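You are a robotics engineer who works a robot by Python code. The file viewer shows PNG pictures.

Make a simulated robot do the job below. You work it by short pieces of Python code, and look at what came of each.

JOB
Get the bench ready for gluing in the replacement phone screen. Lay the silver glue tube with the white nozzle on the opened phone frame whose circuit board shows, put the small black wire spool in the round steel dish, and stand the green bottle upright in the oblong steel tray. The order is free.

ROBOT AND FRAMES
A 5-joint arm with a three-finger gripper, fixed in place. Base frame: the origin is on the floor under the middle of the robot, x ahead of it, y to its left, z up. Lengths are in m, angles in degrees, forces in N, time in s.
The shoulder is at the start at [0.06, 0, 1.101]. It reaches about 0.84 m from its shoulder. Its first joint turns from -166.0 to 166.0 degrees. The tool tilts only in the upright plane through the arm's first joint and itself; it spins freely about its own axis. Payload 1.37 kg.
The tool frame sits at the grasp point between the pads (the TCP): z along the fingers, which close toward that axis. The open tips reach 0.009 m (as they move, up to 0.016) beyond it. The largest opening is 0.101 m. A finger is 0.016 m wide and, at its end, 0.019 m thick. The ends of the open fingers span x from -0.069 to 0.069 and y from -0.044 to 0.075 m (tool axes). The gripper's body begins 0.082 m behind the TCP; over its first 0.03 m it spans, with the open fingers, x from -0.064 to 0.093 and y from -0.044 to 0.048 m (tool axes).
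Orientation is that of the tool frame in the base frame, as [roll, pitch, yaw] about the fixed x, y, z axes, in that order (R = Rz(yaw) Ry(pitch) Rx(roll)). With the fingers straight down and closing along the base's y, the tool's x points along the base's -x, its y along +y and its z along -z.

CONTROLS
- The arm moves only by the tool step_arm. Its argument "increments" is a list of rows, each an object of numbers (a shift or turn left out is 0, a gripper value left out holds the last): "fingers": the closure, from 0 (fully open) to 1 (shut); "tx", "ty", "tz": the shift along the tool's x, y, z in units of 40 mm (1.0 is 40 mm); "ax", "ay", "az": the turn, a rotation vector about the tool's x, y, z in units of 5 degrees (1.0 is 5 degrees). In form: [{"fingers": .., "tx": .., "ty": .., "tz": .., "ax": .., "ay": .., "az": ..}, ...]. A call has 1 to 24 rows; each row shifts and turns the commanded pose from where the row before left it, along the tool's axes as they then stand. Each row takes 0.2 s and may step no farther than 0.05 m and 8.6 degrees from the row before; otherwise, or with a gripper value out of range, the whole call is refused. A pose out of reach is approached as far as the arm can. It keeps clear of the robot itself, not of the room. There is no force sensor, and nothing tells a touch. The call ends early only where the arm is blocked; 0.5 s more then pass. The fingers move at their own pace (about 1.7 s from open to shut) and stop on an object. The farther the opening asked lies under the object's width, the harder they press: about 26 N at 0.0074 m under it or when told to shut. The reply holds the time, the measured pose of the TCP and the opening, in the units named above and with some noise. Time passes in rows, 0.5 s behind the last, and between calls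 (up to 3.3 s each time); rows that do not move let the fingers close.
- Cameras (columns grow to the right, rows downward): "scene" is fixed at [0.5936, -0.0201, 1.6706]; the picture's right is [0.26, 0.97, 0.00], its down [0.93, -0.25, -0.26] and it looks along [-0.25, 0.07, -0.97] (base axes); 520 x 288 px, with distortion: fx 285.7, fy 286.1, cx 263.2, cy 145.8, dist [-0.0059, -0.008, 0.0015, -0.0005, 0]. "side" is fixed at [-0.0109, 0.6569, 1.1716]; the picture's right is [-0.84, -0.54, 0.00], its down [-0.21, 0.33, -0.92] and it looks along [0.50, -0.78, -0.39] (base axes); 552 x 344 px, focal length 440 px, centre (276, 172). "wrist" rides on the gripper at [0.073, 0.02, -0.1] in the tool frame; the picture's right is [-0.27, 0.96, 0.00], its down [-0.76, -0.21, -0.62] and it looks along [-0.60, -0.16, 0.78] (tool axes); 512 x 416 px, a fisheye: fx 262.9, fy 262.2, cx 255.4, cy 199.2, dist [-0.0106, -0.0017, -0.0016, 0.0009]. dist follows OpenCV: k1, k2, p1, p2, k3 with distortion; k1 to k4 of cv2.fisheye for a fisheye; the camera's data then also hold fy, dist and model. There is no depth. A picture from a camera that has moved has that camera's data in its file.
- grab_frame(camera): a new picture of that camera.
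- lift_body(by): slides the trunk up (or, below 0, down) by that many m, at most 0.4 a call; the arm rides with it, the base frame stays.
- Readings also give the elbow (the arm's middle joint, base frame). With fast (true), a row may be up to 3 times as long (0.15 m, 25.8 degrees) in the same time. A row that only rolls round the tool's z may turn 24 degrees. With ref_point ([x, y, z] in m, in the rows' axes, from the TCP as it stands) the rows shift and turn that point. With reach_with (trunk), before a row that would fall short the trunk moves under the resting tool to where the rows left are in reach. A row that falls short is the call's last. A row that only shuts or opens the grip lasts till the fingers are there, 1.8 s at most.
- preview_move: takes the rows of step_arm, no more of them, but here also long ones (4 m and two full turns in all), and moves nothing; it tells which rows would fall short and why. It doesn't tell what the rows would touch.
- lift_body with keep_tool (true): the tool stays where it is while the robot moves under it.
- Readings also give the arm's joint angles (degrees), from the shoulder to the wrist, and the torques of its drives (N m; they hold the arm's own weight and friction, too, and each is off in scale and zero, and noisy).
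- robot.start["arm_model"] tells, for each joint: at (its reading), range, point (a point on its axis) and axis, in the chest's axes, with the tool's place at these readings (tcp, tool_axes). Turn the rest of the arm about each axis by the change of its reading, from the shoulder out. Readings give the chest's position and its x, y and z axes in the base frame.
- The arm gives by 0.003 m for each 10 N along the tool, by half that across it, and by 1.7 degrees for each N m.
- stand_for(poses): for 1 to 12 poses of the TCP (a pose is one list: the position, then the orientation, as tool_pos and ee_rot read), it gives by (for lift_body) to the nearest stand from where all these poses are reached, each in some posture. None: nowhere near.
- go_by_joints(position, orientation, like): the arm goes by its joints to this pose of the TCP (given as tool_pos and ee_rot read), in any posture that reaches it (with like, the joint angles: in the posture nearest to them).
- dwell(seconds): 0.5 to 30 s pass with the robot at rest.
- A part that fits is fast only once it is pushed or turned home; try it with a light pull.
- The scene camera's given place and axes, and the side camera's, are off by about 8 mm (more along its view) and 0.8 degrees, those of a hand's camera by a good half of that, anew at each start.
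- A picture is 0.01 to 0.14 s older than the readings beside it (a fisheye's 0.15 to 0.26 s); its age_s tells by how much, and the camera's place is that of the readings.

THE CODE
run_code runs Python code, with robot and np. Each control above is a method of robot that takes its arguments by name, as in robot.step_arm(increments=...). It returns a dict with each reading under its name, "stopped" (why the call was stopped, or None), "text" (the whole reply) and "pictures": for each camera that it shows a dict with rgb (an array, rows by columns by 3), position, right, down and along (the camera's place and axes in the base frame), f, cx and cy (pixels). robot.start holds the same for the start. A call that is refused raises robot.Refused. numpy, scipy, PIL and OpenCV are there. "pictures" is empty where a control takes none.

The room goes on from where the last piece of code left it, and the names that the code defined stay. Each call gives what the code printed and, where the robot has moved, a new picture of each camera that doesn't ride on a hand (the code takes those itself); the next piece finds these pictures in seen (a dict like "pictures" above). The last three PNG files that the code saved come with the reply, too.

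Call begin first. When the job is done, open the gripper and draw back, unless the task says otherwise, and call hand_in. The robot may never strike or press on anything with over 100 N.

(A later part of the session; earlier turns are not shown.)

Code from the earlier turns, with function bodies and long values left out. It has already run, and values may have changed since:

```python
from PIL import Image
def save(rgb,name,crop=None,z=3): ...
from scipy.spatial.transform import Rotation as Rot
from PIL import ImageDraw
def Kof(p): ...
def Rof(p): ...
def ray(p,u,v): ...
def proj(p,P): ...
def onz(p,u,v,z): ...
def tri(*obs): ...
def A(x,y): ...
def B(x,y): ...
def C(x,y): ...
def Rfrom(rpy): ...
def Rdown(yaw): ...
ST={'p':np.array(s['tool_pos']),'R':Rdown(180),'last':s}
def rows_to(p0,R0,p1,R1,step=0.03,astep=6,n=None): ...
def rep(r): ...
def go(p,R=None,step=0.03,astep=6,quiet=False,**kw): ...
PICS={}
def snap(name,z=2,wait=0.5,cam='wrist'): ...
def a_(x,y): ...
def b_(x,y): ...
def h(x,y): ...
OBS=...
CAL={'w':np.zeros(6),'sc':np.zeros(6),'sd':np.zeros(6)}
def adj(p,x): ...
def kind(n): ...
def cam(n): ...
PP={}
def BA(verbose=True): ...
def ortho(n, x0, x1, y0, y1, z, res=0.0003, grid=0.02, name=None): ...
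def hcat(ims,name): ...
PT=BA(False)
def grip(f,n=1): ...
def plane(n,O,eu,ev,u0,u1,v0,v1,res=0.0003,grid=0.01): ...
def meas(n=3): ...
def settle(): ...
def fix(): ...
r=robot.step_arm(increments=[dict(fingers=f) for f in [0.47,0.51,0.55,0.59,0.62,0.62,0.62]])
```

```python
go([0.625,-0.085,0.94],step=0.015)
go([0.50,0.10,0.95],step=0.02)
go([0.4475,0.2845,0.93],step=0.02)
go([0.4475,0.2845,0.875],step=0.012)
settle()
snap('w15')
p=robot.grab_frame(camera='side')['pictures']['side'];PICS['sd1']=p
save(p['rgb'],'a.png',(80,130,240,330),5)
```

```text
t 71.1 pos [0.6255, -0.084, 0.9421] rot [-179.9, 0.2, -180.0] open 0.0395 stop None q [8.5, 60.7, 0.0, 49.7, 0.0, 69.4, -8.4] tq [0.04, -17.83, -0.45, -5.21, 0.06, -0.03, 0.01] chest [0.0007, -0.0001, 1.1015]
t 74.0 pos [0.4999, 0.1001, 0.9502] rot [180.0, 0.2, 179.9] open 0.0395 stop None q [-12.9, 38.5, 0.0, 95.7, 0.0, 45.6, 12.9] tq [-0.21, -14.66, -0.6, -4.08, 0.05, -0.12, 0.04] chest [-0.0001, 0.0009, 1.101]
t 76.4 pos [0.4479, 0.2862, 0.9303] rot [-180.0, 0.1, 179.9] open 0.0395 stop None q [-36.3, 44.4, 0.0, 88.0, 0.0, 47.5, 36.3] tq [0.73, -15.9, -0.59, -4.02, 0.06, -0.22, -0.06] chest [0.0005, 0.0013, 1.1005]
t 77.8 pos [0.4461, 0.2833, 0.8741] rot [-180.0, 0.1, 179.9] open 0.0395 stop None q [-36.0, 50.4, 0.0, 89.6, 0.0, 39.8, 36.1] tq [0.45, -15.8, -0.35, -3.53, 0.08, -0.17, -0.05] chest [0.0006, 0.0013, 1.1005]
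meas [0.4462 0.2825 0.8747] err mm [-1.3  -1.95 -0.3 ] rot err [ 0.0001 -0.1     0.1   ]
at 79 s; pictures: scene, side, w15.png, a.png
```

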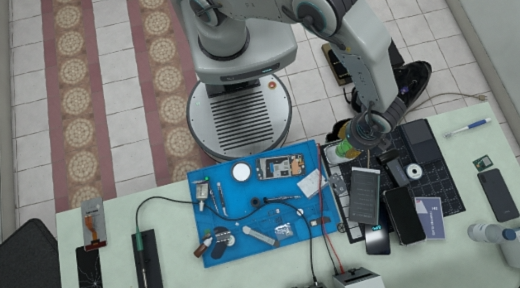

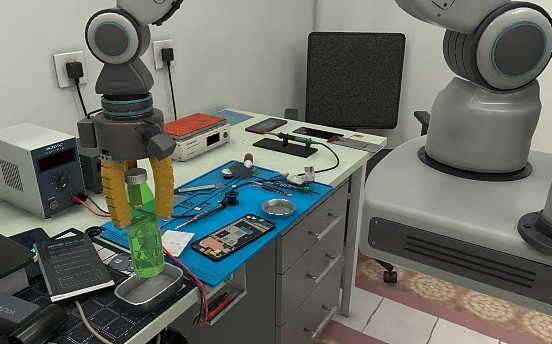

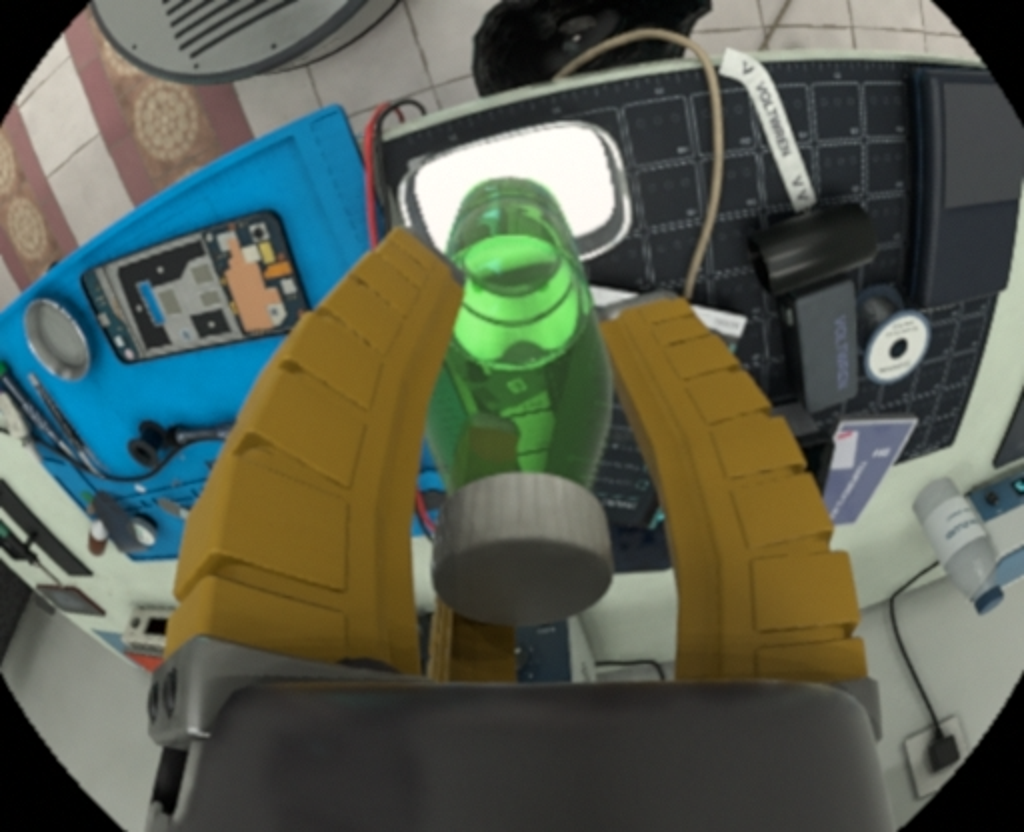

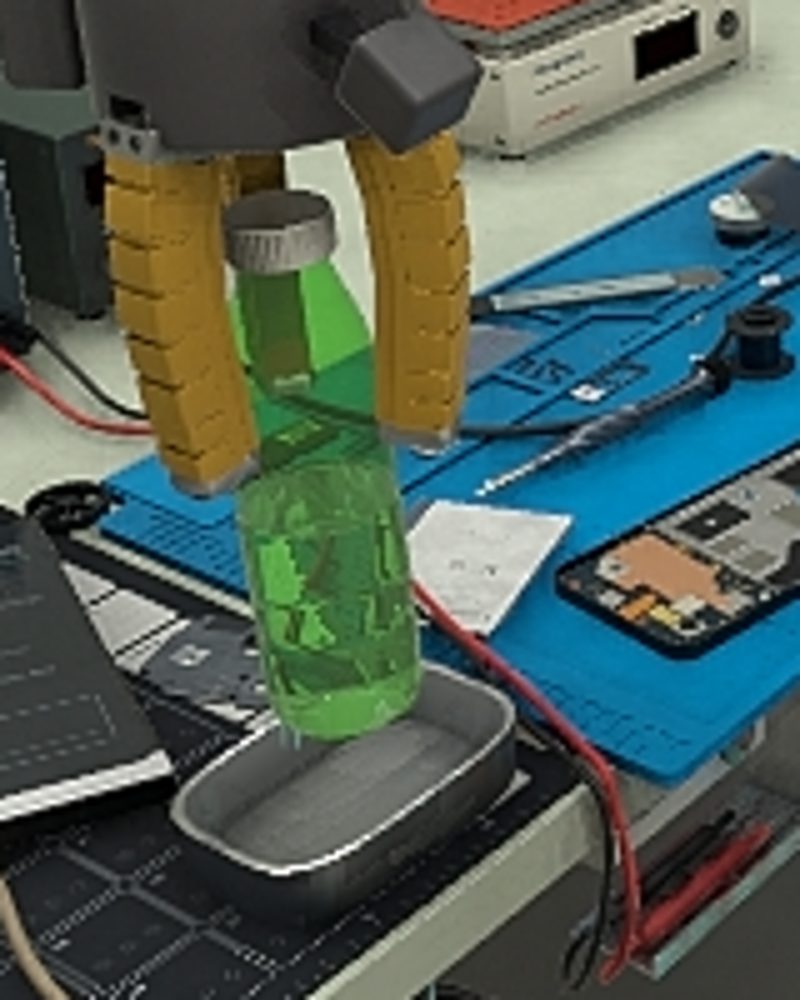

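```python
go([0.4495,0.2860,0.845],step=0.008)
settle()
p=robot.grab_frame(camera='side')['pictures']['side'];PICS['sd2']=p
ims=[Image.fromarray(p['rgb']).crop((90,160,210,320)).resize((480,640),Image.BICUBIC)]
for z in [0.838,0.834,0.832]:
    go([0.4495,0.2860,z],step=0.002)
    settle()
    p=robot.grab_frame(camera='side')['pictures']['side']
    ims.append(Image.fromarray(p['rgb']).crop((90,160,210,320)).resize((480,640),Image.BICUBIC))
hcat(ims,'a.png')
snap('w16')
```

```text
t 80.4 pos [0.4513, 0.2866, 0.8429] rot [-180.0, 0.1, 180.0] open 0.0395 stop None q [-36.1, 54.6, 0.0, 88.1, 0.0, 37.1, 36.1] tq [0.68, -16.53, -0.52, -3.46, 0.06, -0.19, -0.04] chest [0.0006, 0.0013, 1.1005]
meas [0.4512 0.2864 0.843 ] err mm [ 1.7   0.4  -1.95] rot err [ 0.0001 -0.1     0.1   ]
t 82.5 pos [0.4506, 0.2855, 0.8374] rot [-180.0, 0.1, 179.9] open 0.0395 stop None q [-36.1, 55.4, 0.0, 88.3, 0.0, 36.2, 36.2] tq [-0.19, -16.64, -0.51, -3.3, 0.06, -0.19, 0.04] chest [0.0006, 0.0013, 1.1005]
meas [0.4504 0.2856 0.8376] err mm [ 0.85 -0.4  -0.4 ] rot err [ 0.0001 -0.1     0.1   ]
t 84.2 pos [0.4497, 0.2874, 0.8355] rot [-180.0, 0.1, 179.9] open 0.0407 stop None q [-36.2, 55.6, 0.0, 87.9, 0.0, 36.3, 36.3] tq [0.36, -12.86, -0.42, -2.22, 0.06, -0.44, -0.06] chest [-0.0, 0.0008, 1.1007]
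meas [0.4497 0.2873 0.8354] err mm [0.2 1.3 1.4] rot err [-0.0998 -0.2001  0.0998]
t 86.3 pos [0.4506, 0.2868, 0.8363] rot [179.9, 0.3, 179.9] open 0.0414 stop None q [-36.2, 55.8, 0.0, 87.8, 0.0, 36.1, 36.2] tq [-0.31, -10.99, -0.63, -2.06, 0.07, -0.51, -0.01] chest [-0.0008, 0.001, 1.1014]
meas [0.4506 0.287  0.8363] err mm [1.1 1.  4.3] rot err [-0.0997 -0.3001  0.0997]
at 88 s; pictures: scene, side, a.png, w16.png
```

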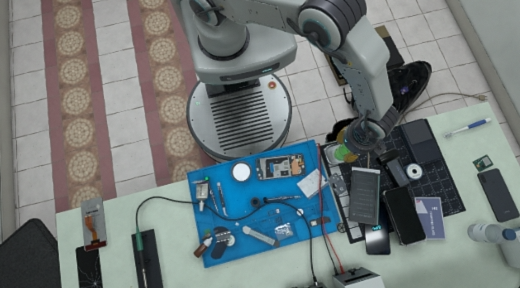

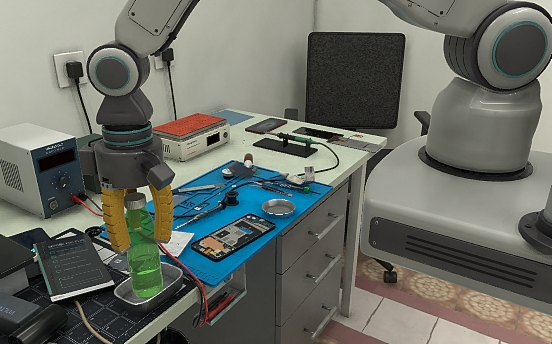

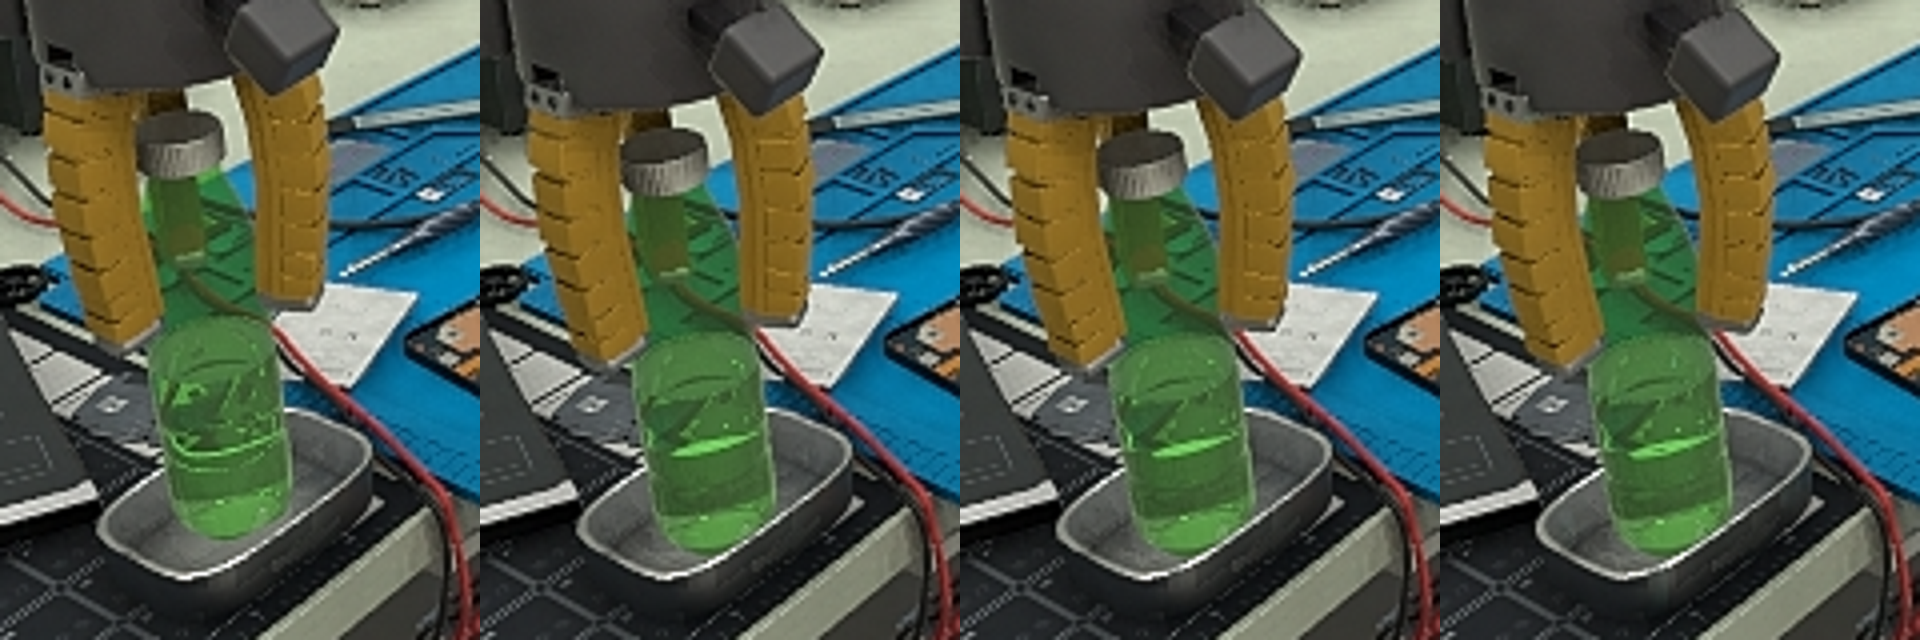

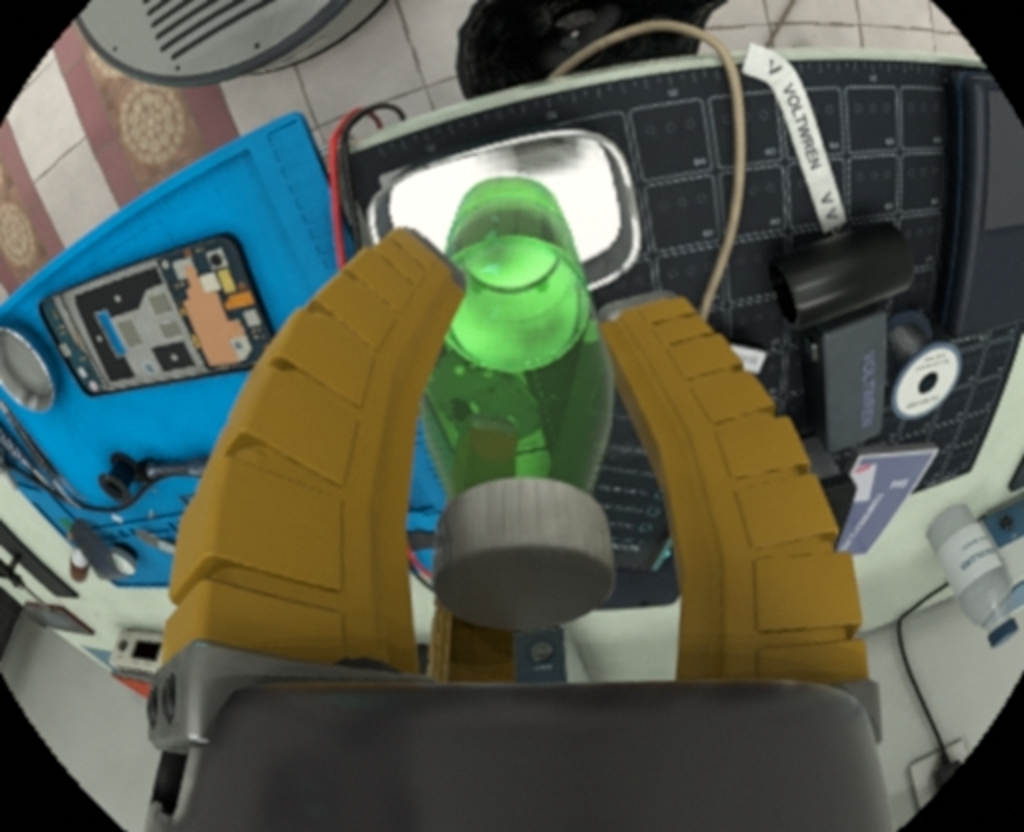

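```python
go([0.4495,0.2860,0.835],step=0.002)
r=robot.step_arm(increments=[dict(fingers=f) for f in [0.60,0.58,0.56,0.54,0.52,0.50,0.46,0.42,0.36,0.3,0.2]]);rep(r)
snap('w17')
go([0.4495,0.2860,0.95],step=0.015)
snap('w18')
p=robot.grab_frame(camera='side')['pictures']['side'];PICS['sd3']=p
save(p['rgb'],'a.png',(80,130,240,330),5)
```

```text
t 88.7 pos [0.4511, 0.2865, 0.8356] rot [179.9, 0.3, -180.0] open 0.0408 stop None q [-36.1, 55.6, 0.0, 88.1, 0.0, 36.1, 36.1] tq [0.51, -13.74, -0.53, -2.99, 0.06, -0.14, -0.05] chest [-0.0004, 0.0015, 1.1013]
t 92.4 pos [0.4511, 0.2861, 0.8348] rot [-179.8, 0.0, 180.0] open 0.0793 stop None q [-36.1, 55.9, 0.0, 87.9, 0.0, 36.2, 36.1] tq [0.27, -15.65, -0.43, -3.02, 0.07, -0.2, -0.03] chest [-0.0005, 0.0005, 1.0999]
t 94.9 pos [0.4508, 0.2852, 0.9511] rot [-179.9, 0.1, 180.0] open 0.0793 stop None q [-36.0, 42.9, 0.0, 86.2, 0.0, 50.9, 36.1] tq [0.25, -14.4, -0.43, -4.46, 0.08, -0.05, -0.01] chest [-0.0007, 0.0004, 1.0999]
at 95 s; pictures: scene, side, w17.png, w18.png, a.png
```

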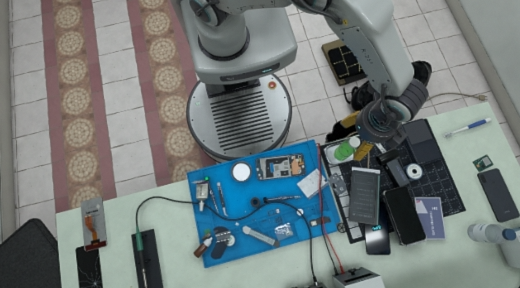

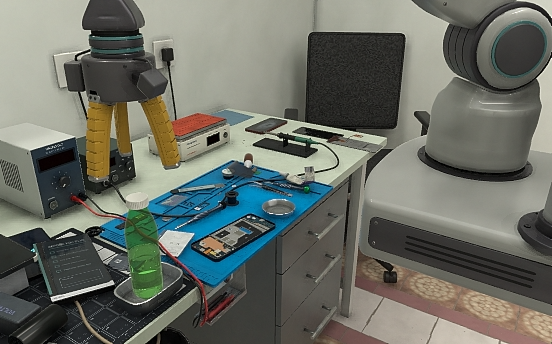

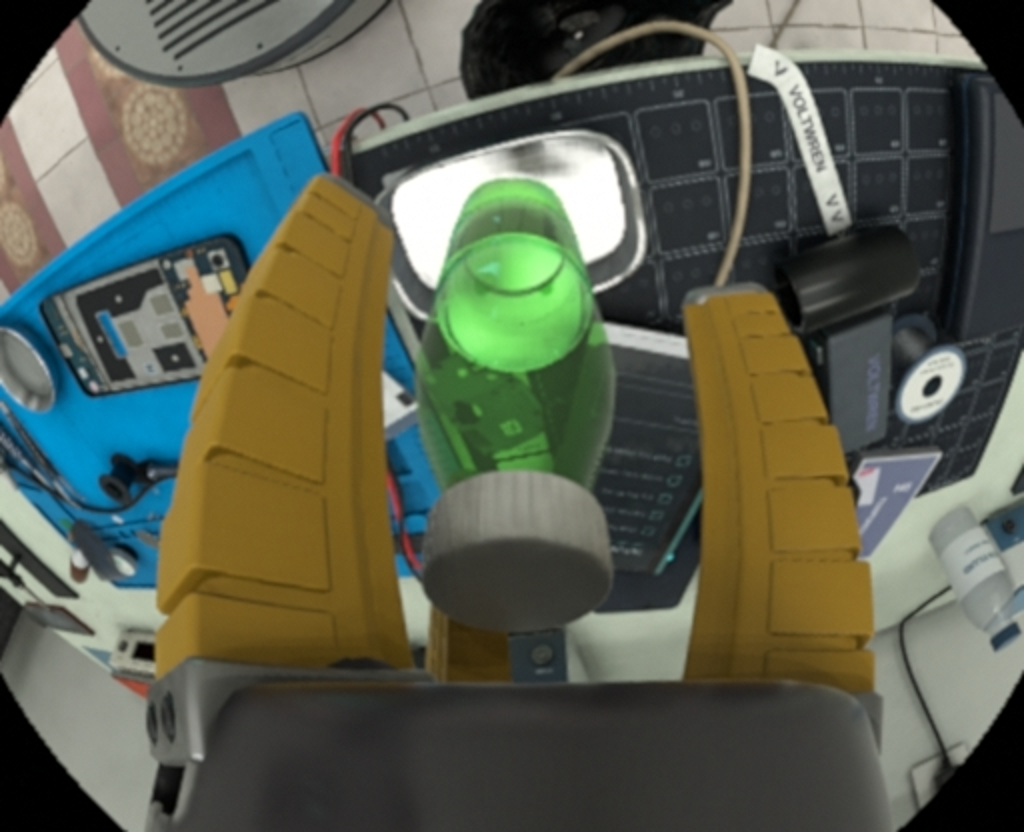

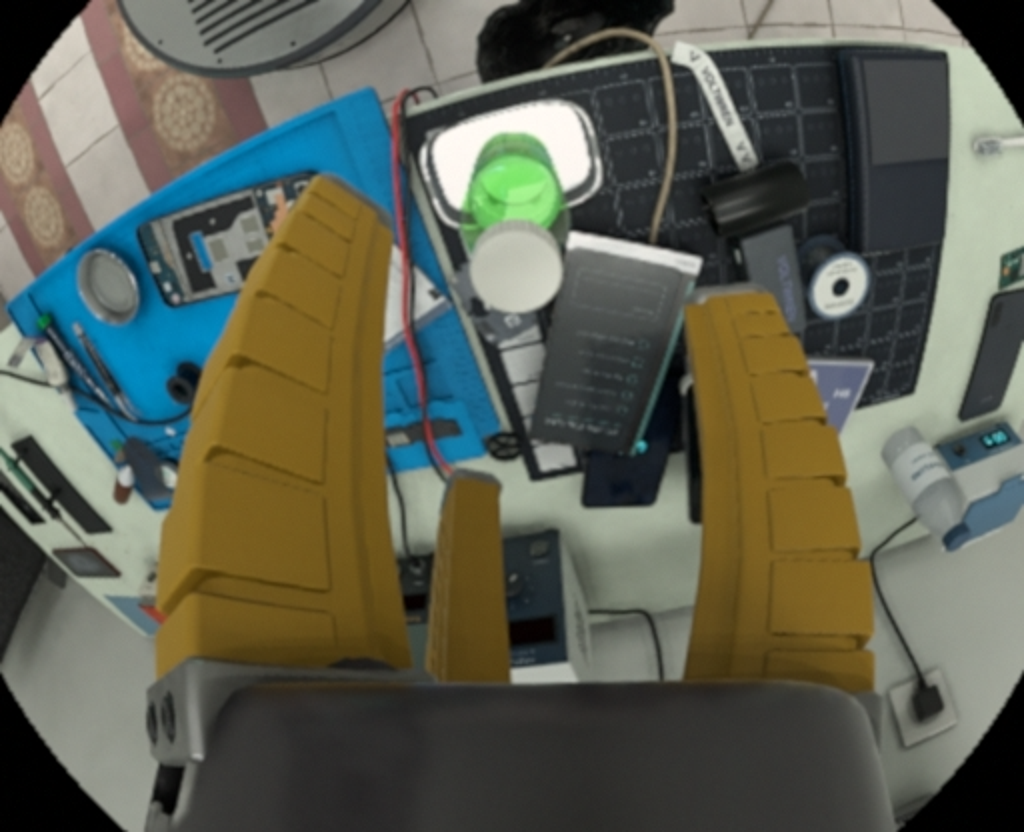

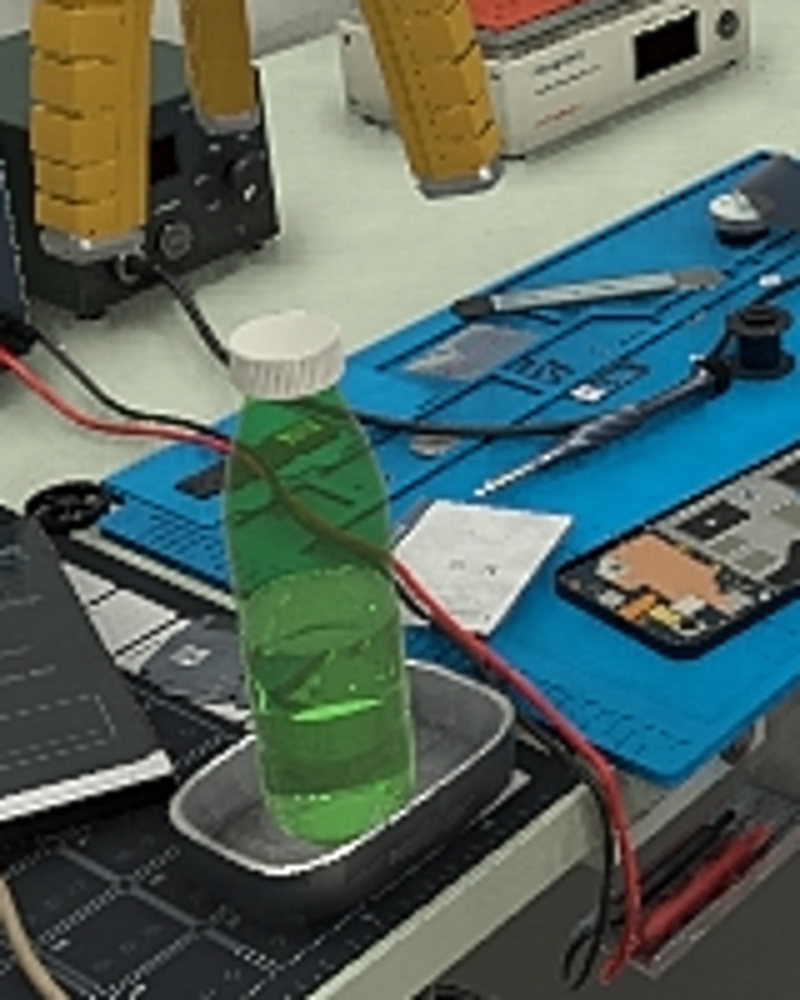

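```python
go([0.55,0.17,0.96])
go([0.60,0.15,0.86])
p=snap('w19')
c=proj(cam('w19'),PT['wheel'])[0]
im1=Image.fromarray(p['rgb']).crop((int(c[0]-40),int(c[1]-40),int(c[0]+40),int(c[1]+40))).resize((480,480),Image.BICUBIC)
go([0.50,-0.03,0.86])
go([0.49,-0.03,0.79],step=0.02)
p=snap('w20')
c=proj(cam('w20'),PT['spool'])[0]
im2=Image.fromarray(p['rgb']).crop((int(c[0]-40),int(c[1]-40),int(c[0]+40),int(c[1]+40))).resize((480,480),Image.BICUBIC)
go([0.53,-0.05,0.80],Rdown(260))
p=snap('w21')
hcat([im1,im2],'a.png')
```

```text
t 97.0 pos [0.5537, 0.1709, 0.9604] rot [-179.8, -0.1, 180.0] open 0.0793 stop None q [-19.0, 48.7, 0.0, 71.7, 0.0, 59.7, 19.0] tq [-0.06, -16.49, -0.59, -4.36, 0.07, -0.19, -0.01] chest [0.0017, 0.001, 1.1027]
t 98.3 pos [0.6018, 0.1488, 0.8611] rot [-179.8, -0.1, 180.0] open 0.0793 stop None q [-15.3, 65.5, 0.0, 57.4, 0.0, 57.2, 15.3] tq [0.3, -18.24, -0.36, -4.17, 0.07, -0.16, 0.0] chest [0.0018, 0.0011, 1.1028]
t 100.7 pos [0.4982, -0.0285, 0.8603] rot [-179.9, 0.1, 180.0] open 0.0793 stop None q [3.7, 47.6, 0.0, 101.2, 0.0, 31.0, -3.7] tq [-0.08, -14.03, -0.46, -3.25, 0.05, 0.0, 0.05] chest [0.0015, 0.0007, 1.1027]
t 101.9 pos [0.4904, -0.0274, 0.7901] rot [-179.9, 0.1, 180.0] open 0.0793 stop None q [3.9, 56.7, 0.0, 101.8, 0.0, 21.4, -3.9] tq [0.49, -15.48, -0.33, -2.08, 0.07, -0.18, -0.02] chest [0.0002, -0.0009, 1.1001]
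t 105.5 pos [0.5302, -0.0502, 0.8013] rot [-179.9, 0.1, -99.6] open 0.0793 stop None q [6.1, 59.2, 0.0, 90.0, 0.0, 30.7, -86.4] tq [0.69, -16.04, -0.35, -3.29, 0.08, -0.01, -0.05] chest [0.0003, -0.0009, 1.1001]
at 106 s; pictures: scene, side, w20.png, w21.png, a.png
```

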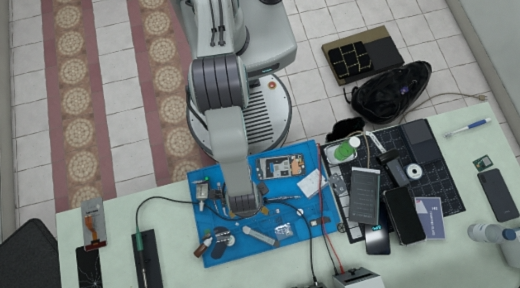

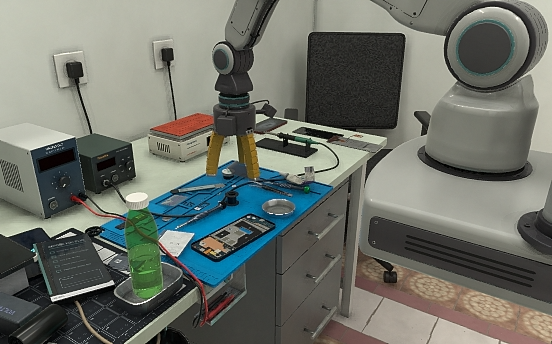

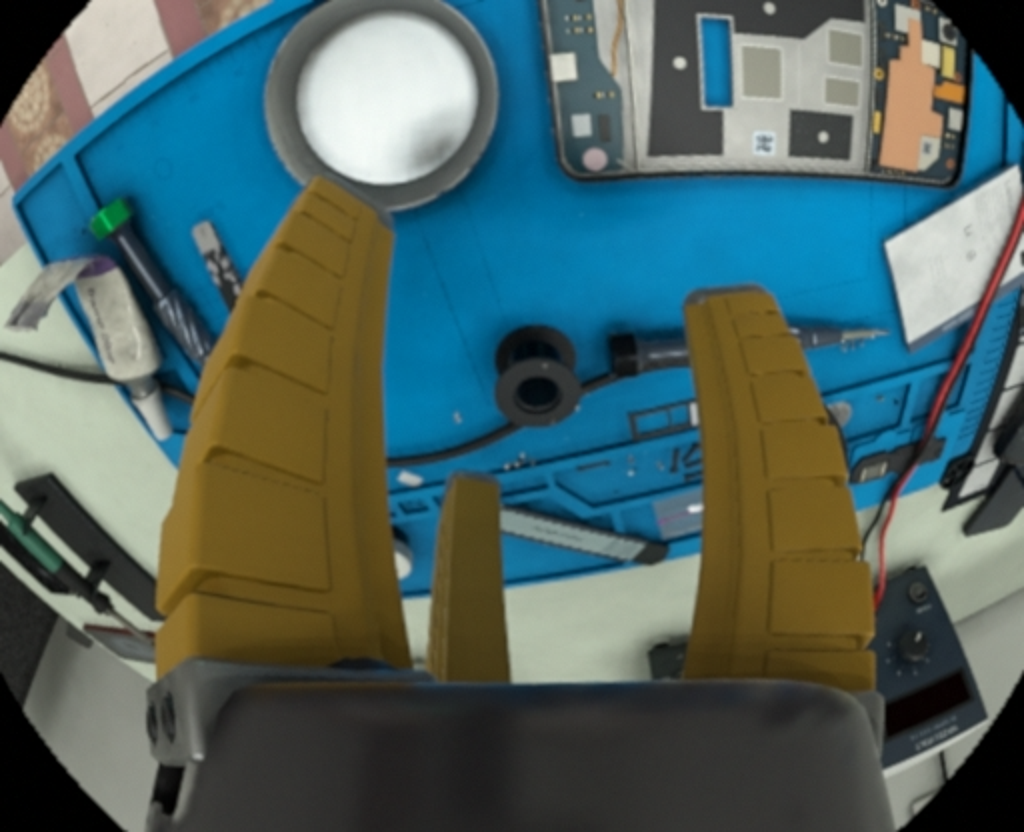

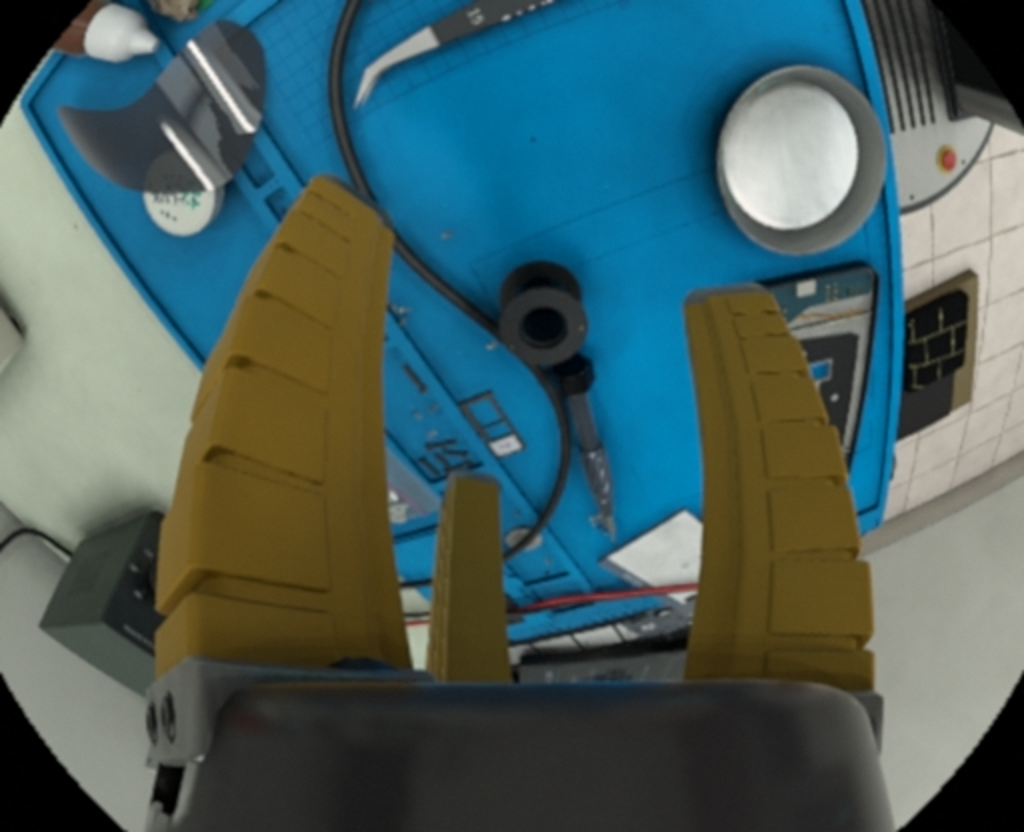

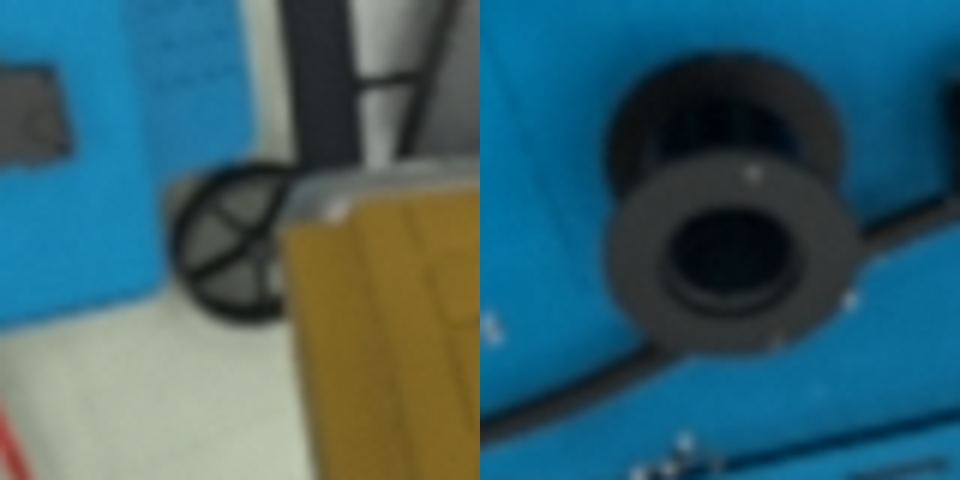

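```python
OBS['spool'].update(w20=h(538,392),w21=h(543,327))
for k in ['w1','sd']: OBS['spool'].pop(k)
OBS['chip'].update(w20=h(410,479))
OBS['chip2'].update(w21=h(506,445))
OBS['green'].update(w20=h(110,218))
OBS['paper'].update(w20=h(884,241),w21=h(685,510))
OBS['matc2'].update(w20=h(12,204))
OBS['matc3'].update(w21=h(21,101))
OBS['twztip']=dict(w21=h(355,107),w3=h(681,400),w4=h(656,37),w5=h(405,366),w7=h(441,170))
PT=BA(False);print(PT['spool'],PT['twztip'],CAL['w'],PP['w20'],PP['w21'])
hcat([ortho(n,0.49,0.57,-0.07,0.02,0.744,res=0.0002,grid=0.01) for n in ['w20','w21','w7','w8']],'a.png')
hcat([ortho(n,0.49,0.57,-0.07,0.02,0.7235,res=0.0002,grid=0.01) for n in ['w20','w21','w7','w8']],'b.png')
hcat([ortho(n,0.38,0.47,-0.095,-0.005,0.733,res=0.0002,grid=0.01) for n in ['w20','w21','w3','w2']],'c.png')
```

```text
[ 0.53   -0.0311  0.7443] [ 0.5513 -0.1258  0.733 ] [ 0.      0.0005  0.0006 -0.0029 -0.0013  0.0017] [-0.0002 -0.0001 -0.0002  0.0003 -0.0008  0.002 ] [-0.0007 -0.0001  0.0003 -0.0001 -0.0004 -0.0005]
at 106 s; pictures: a.png, b.png, c.png
```

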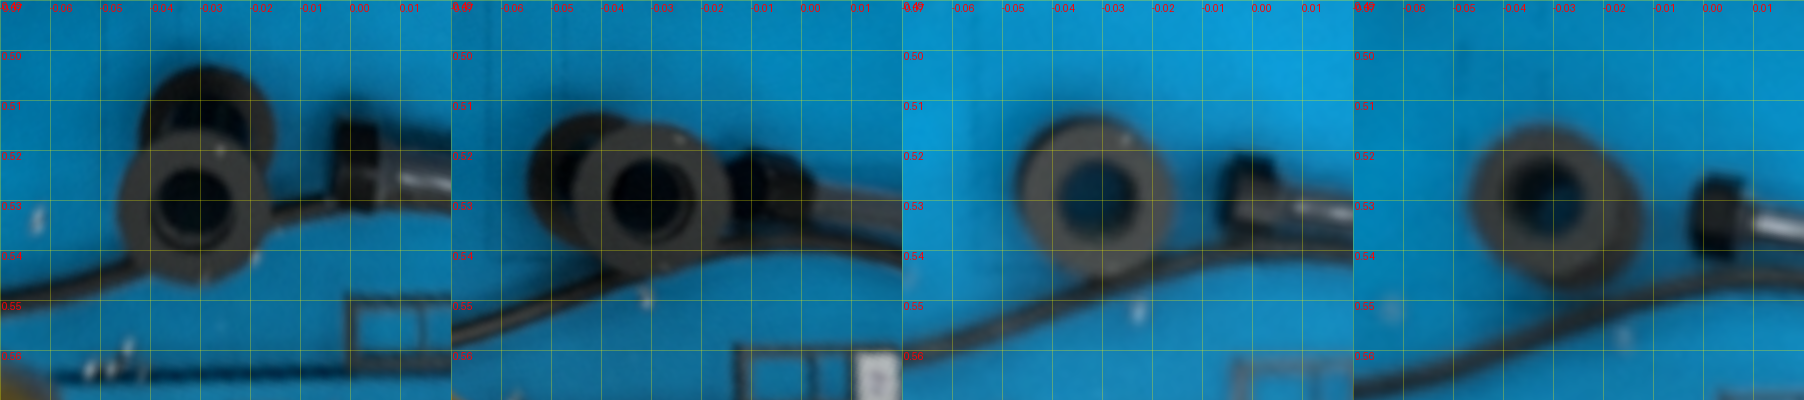

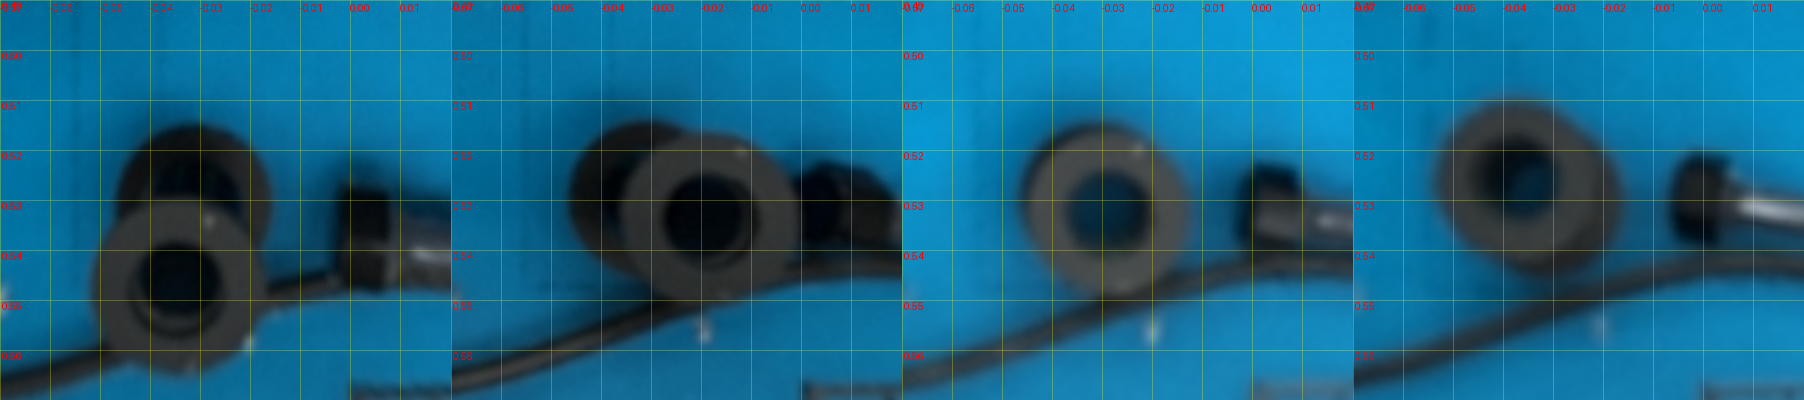

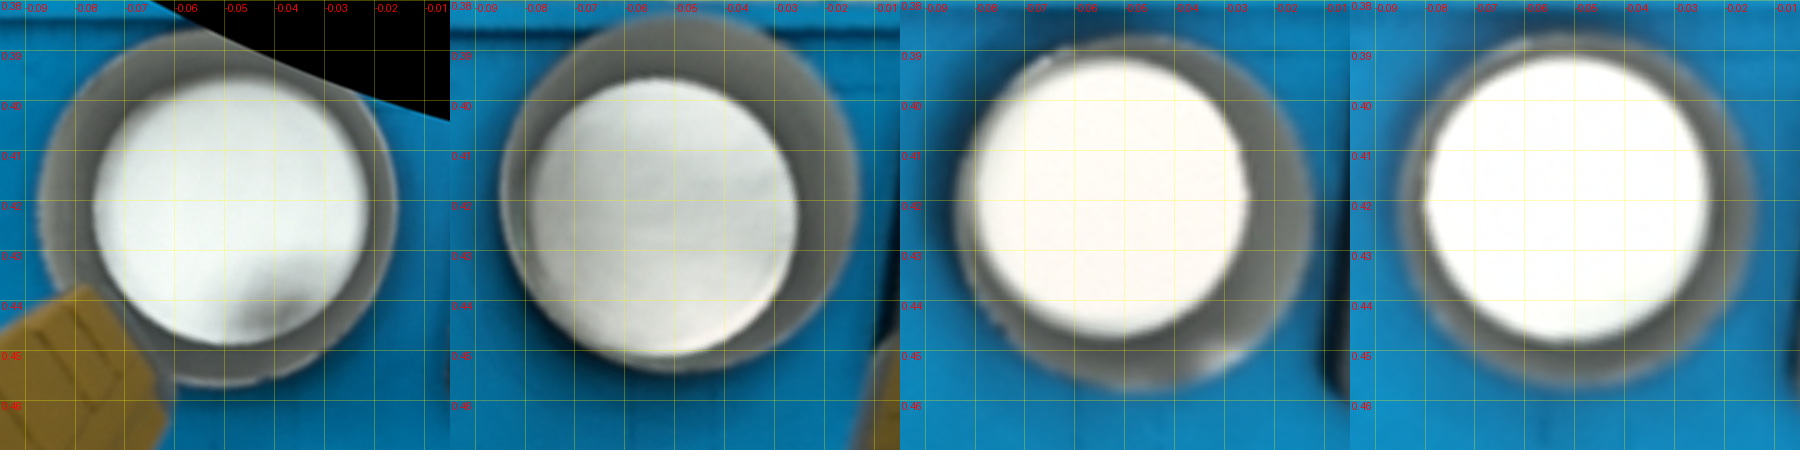

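```python
grip(0.48)
go([0.530,-0.031,0.78],Rdown(240),step=0.015)
settle()
go([0.530,-0.031,0.768],step=0.006)
settle()
p=snap('w22')
print(onz(cam('w22'),*proj(cam('w22'),PT['spool'])[0],0.7443))
def mark(n,Ps,name,z=2,crop=None):
    im=Image.fromarray(PICS[n]['rgb']);x0=y0=0
    if crop: im=im.crop(crop);x0,y0=crop[:2]
    im=im.resize((im.width*z,im.height*z),Image.BICUBIC);d=ImageDraw.Draw(im)
    for u,v in proj(cam(n),Ps):
        u=(u+.5-x0)*z;v=(v+.5-y0)*z;d.ellipse([u-1.5,v-1.5,u+1.5,v+1.5],fill=(255,0,0))
    if name: im.save(name)
    return im
def circ(c,r,n=24): return np.array([[c[0]+r*np.cos(a),c[1]+r*np.sin(a),c[2]] for a in np.linspace(0,2*np.pi,n,endpoint=False)])
mark('w22',circ([0.530,-0.031,0.745],0.0155),'a.png',5,(160,70,360,250))
```

```text
t 107.1 pos [0.5305, -0.0504, 0.801] rot [-179.9, 0.0, -100.0] open 0.0512 stop None q [6.2, 59.2, 0.0, 89.9, 0.0, 30.7, -86.3] tq [0.26, -16.02, -0.51, -3.15, 0.05, -0.12, -0.01] chest [0.0003, -0.0009, 1.1001]
t 108.6 pos [0.5311, -0.0311, 0.7804] rot [-179.8, 0.1, -119.9] open 0.0512 stop None q [3.7, 61.7, 0.0, 89.6, 0.0, 28.5, -63.8] tq [0.37, -16.07, -0.5, -3.11, 0.06, -0.01, -0.01] chest [0.0003, -0.0009, 1.1001]
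meas [ 0.531  -0.0311  0.7803] err mm [ 1.  -0.1  0.3] rot err [ 0.2    -0.0003 -0.15  ]
t 110.4 pos [0.5317, -0.0297, 0.7672] rot [-179.9, 0.0, -119.8] open 0.0512 stop None q [3.8, 63.7, 0.0, 88.6, 0.0, 27.6, -63.9] tq [0.27, -16.46, -0.45, -2.92, 0.07, -0.17, 0.0] chest [0.0004, -0.0008, 1.1001]
meas [ 0.5316 -0.0297  0.7674] err mm [ 1.6  1.3 -0.6] rot err [ 0.2    -0.0003 -0.2   ]
[ 0.53   -0.0312  0.7443]
at 112 s; pictures: scene, side, w22.png, a.png
```

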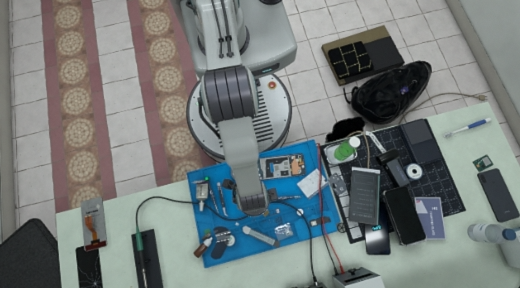

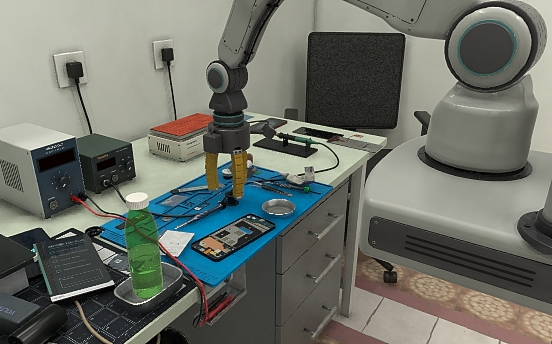

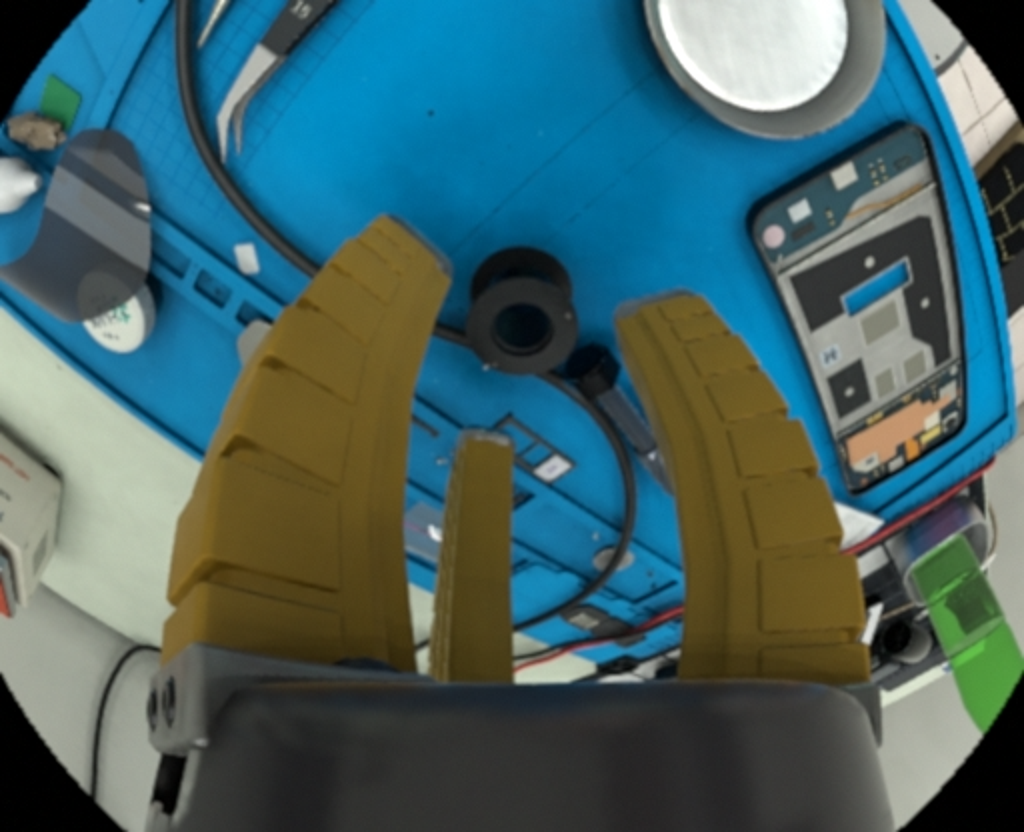

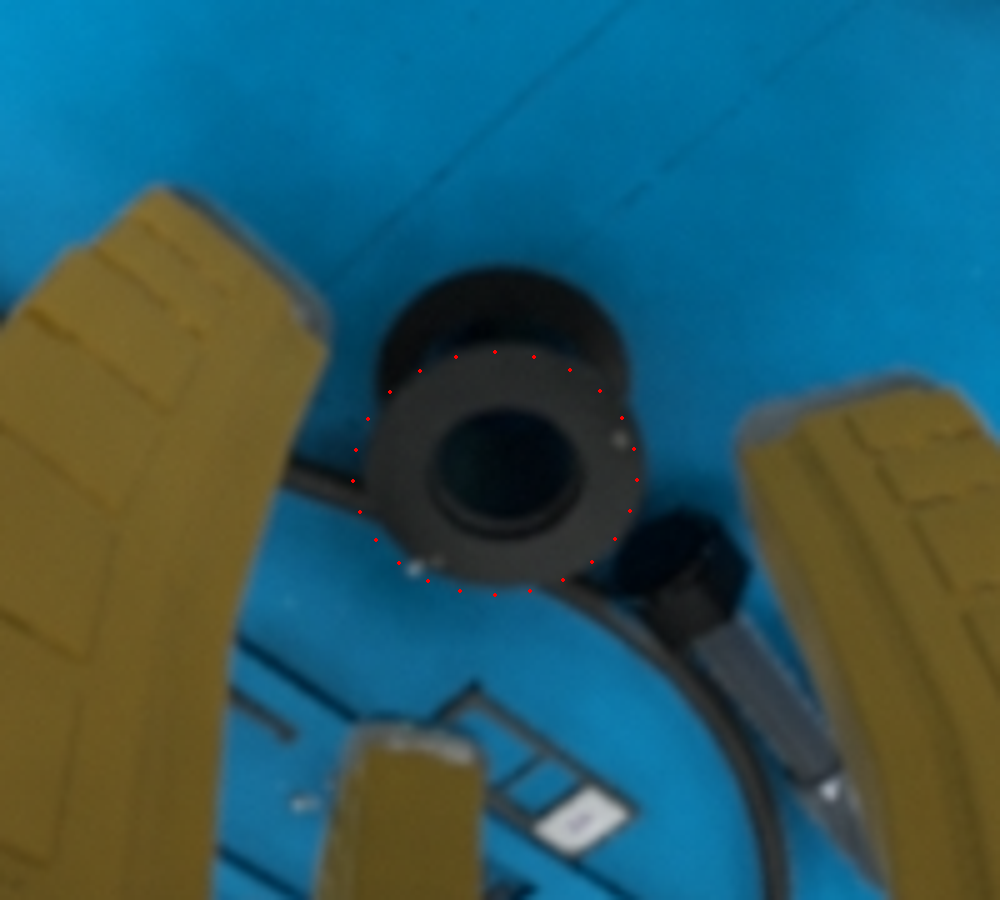

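```python
print(onz(cam('w22'),*h(522,325),0.745))
go([0.5282,-0.032,0.751],step=0.005)
settle()
snap('w23')
r=robot.step_arm(increments=[dict(fingers=f) for f in [0.54,0.59,0.63,0.67,0.70,0.73,0.76,0.78,0.78,0.78]]);rep(r)
pg,Rg=settle()
snap('w24')
go([0.5282,-0.032,0.78],step=0.006)
snap('w25')
```

```text
[ 0.5277 -0.0318  0.745 ]
t 113.2 pos [0.5291, -0.0311, 0.7512] rot [-179.8, 0.0, -119.9] open 0.0512 stop None q [3.9, 65.8, 0.0, 88.1, 0.0, 25.9, -64.0] tq [0.48, -15.92, -0.42, -2.79, 0.05, 0.0, -0.04] chest [0.0003, -0.0009, 1.1001]
meas [ 0.5292 -0.0311  0.7512] err mm [1.   0.9  0.25] rot err [ 0.2    -0.0002 -0.1   ]
t 117.3 pos [0.5297, -0.0313, 0.7527] rot [180.0, 0.0, -119.8] open 0.0242 stop None q [3.8, 65.8, 0.0, 87.8, 0.0, 26.4, -64.0] tq [-0.09, -15.59, -0.43, -2.82, 0.06, -0.19, 0.02] chest [0.0002, -0.0009, 1.1001]
meas [ 0.5297 -0.0313  0.7527] err mm [1.5 0.7 1.7] rot err [-0.   0.  -0.2]
t 120.3 pos [0.5296, -0.0315, 0.7796] rot [180.0, 0.0, -119.8] open 0.0242 stop None q [3.9, 61.8, 0.0, 89.8, 0.0, 28.3, -64.1] tq [0.15, -15.76, -0.46, -3.06, 0.07, 0.0, 0.0] chest [0.0003, -0.0008, 1.1001]
at 121 s; pictures: scene, side, w23.png, w24.png, w25.png
```

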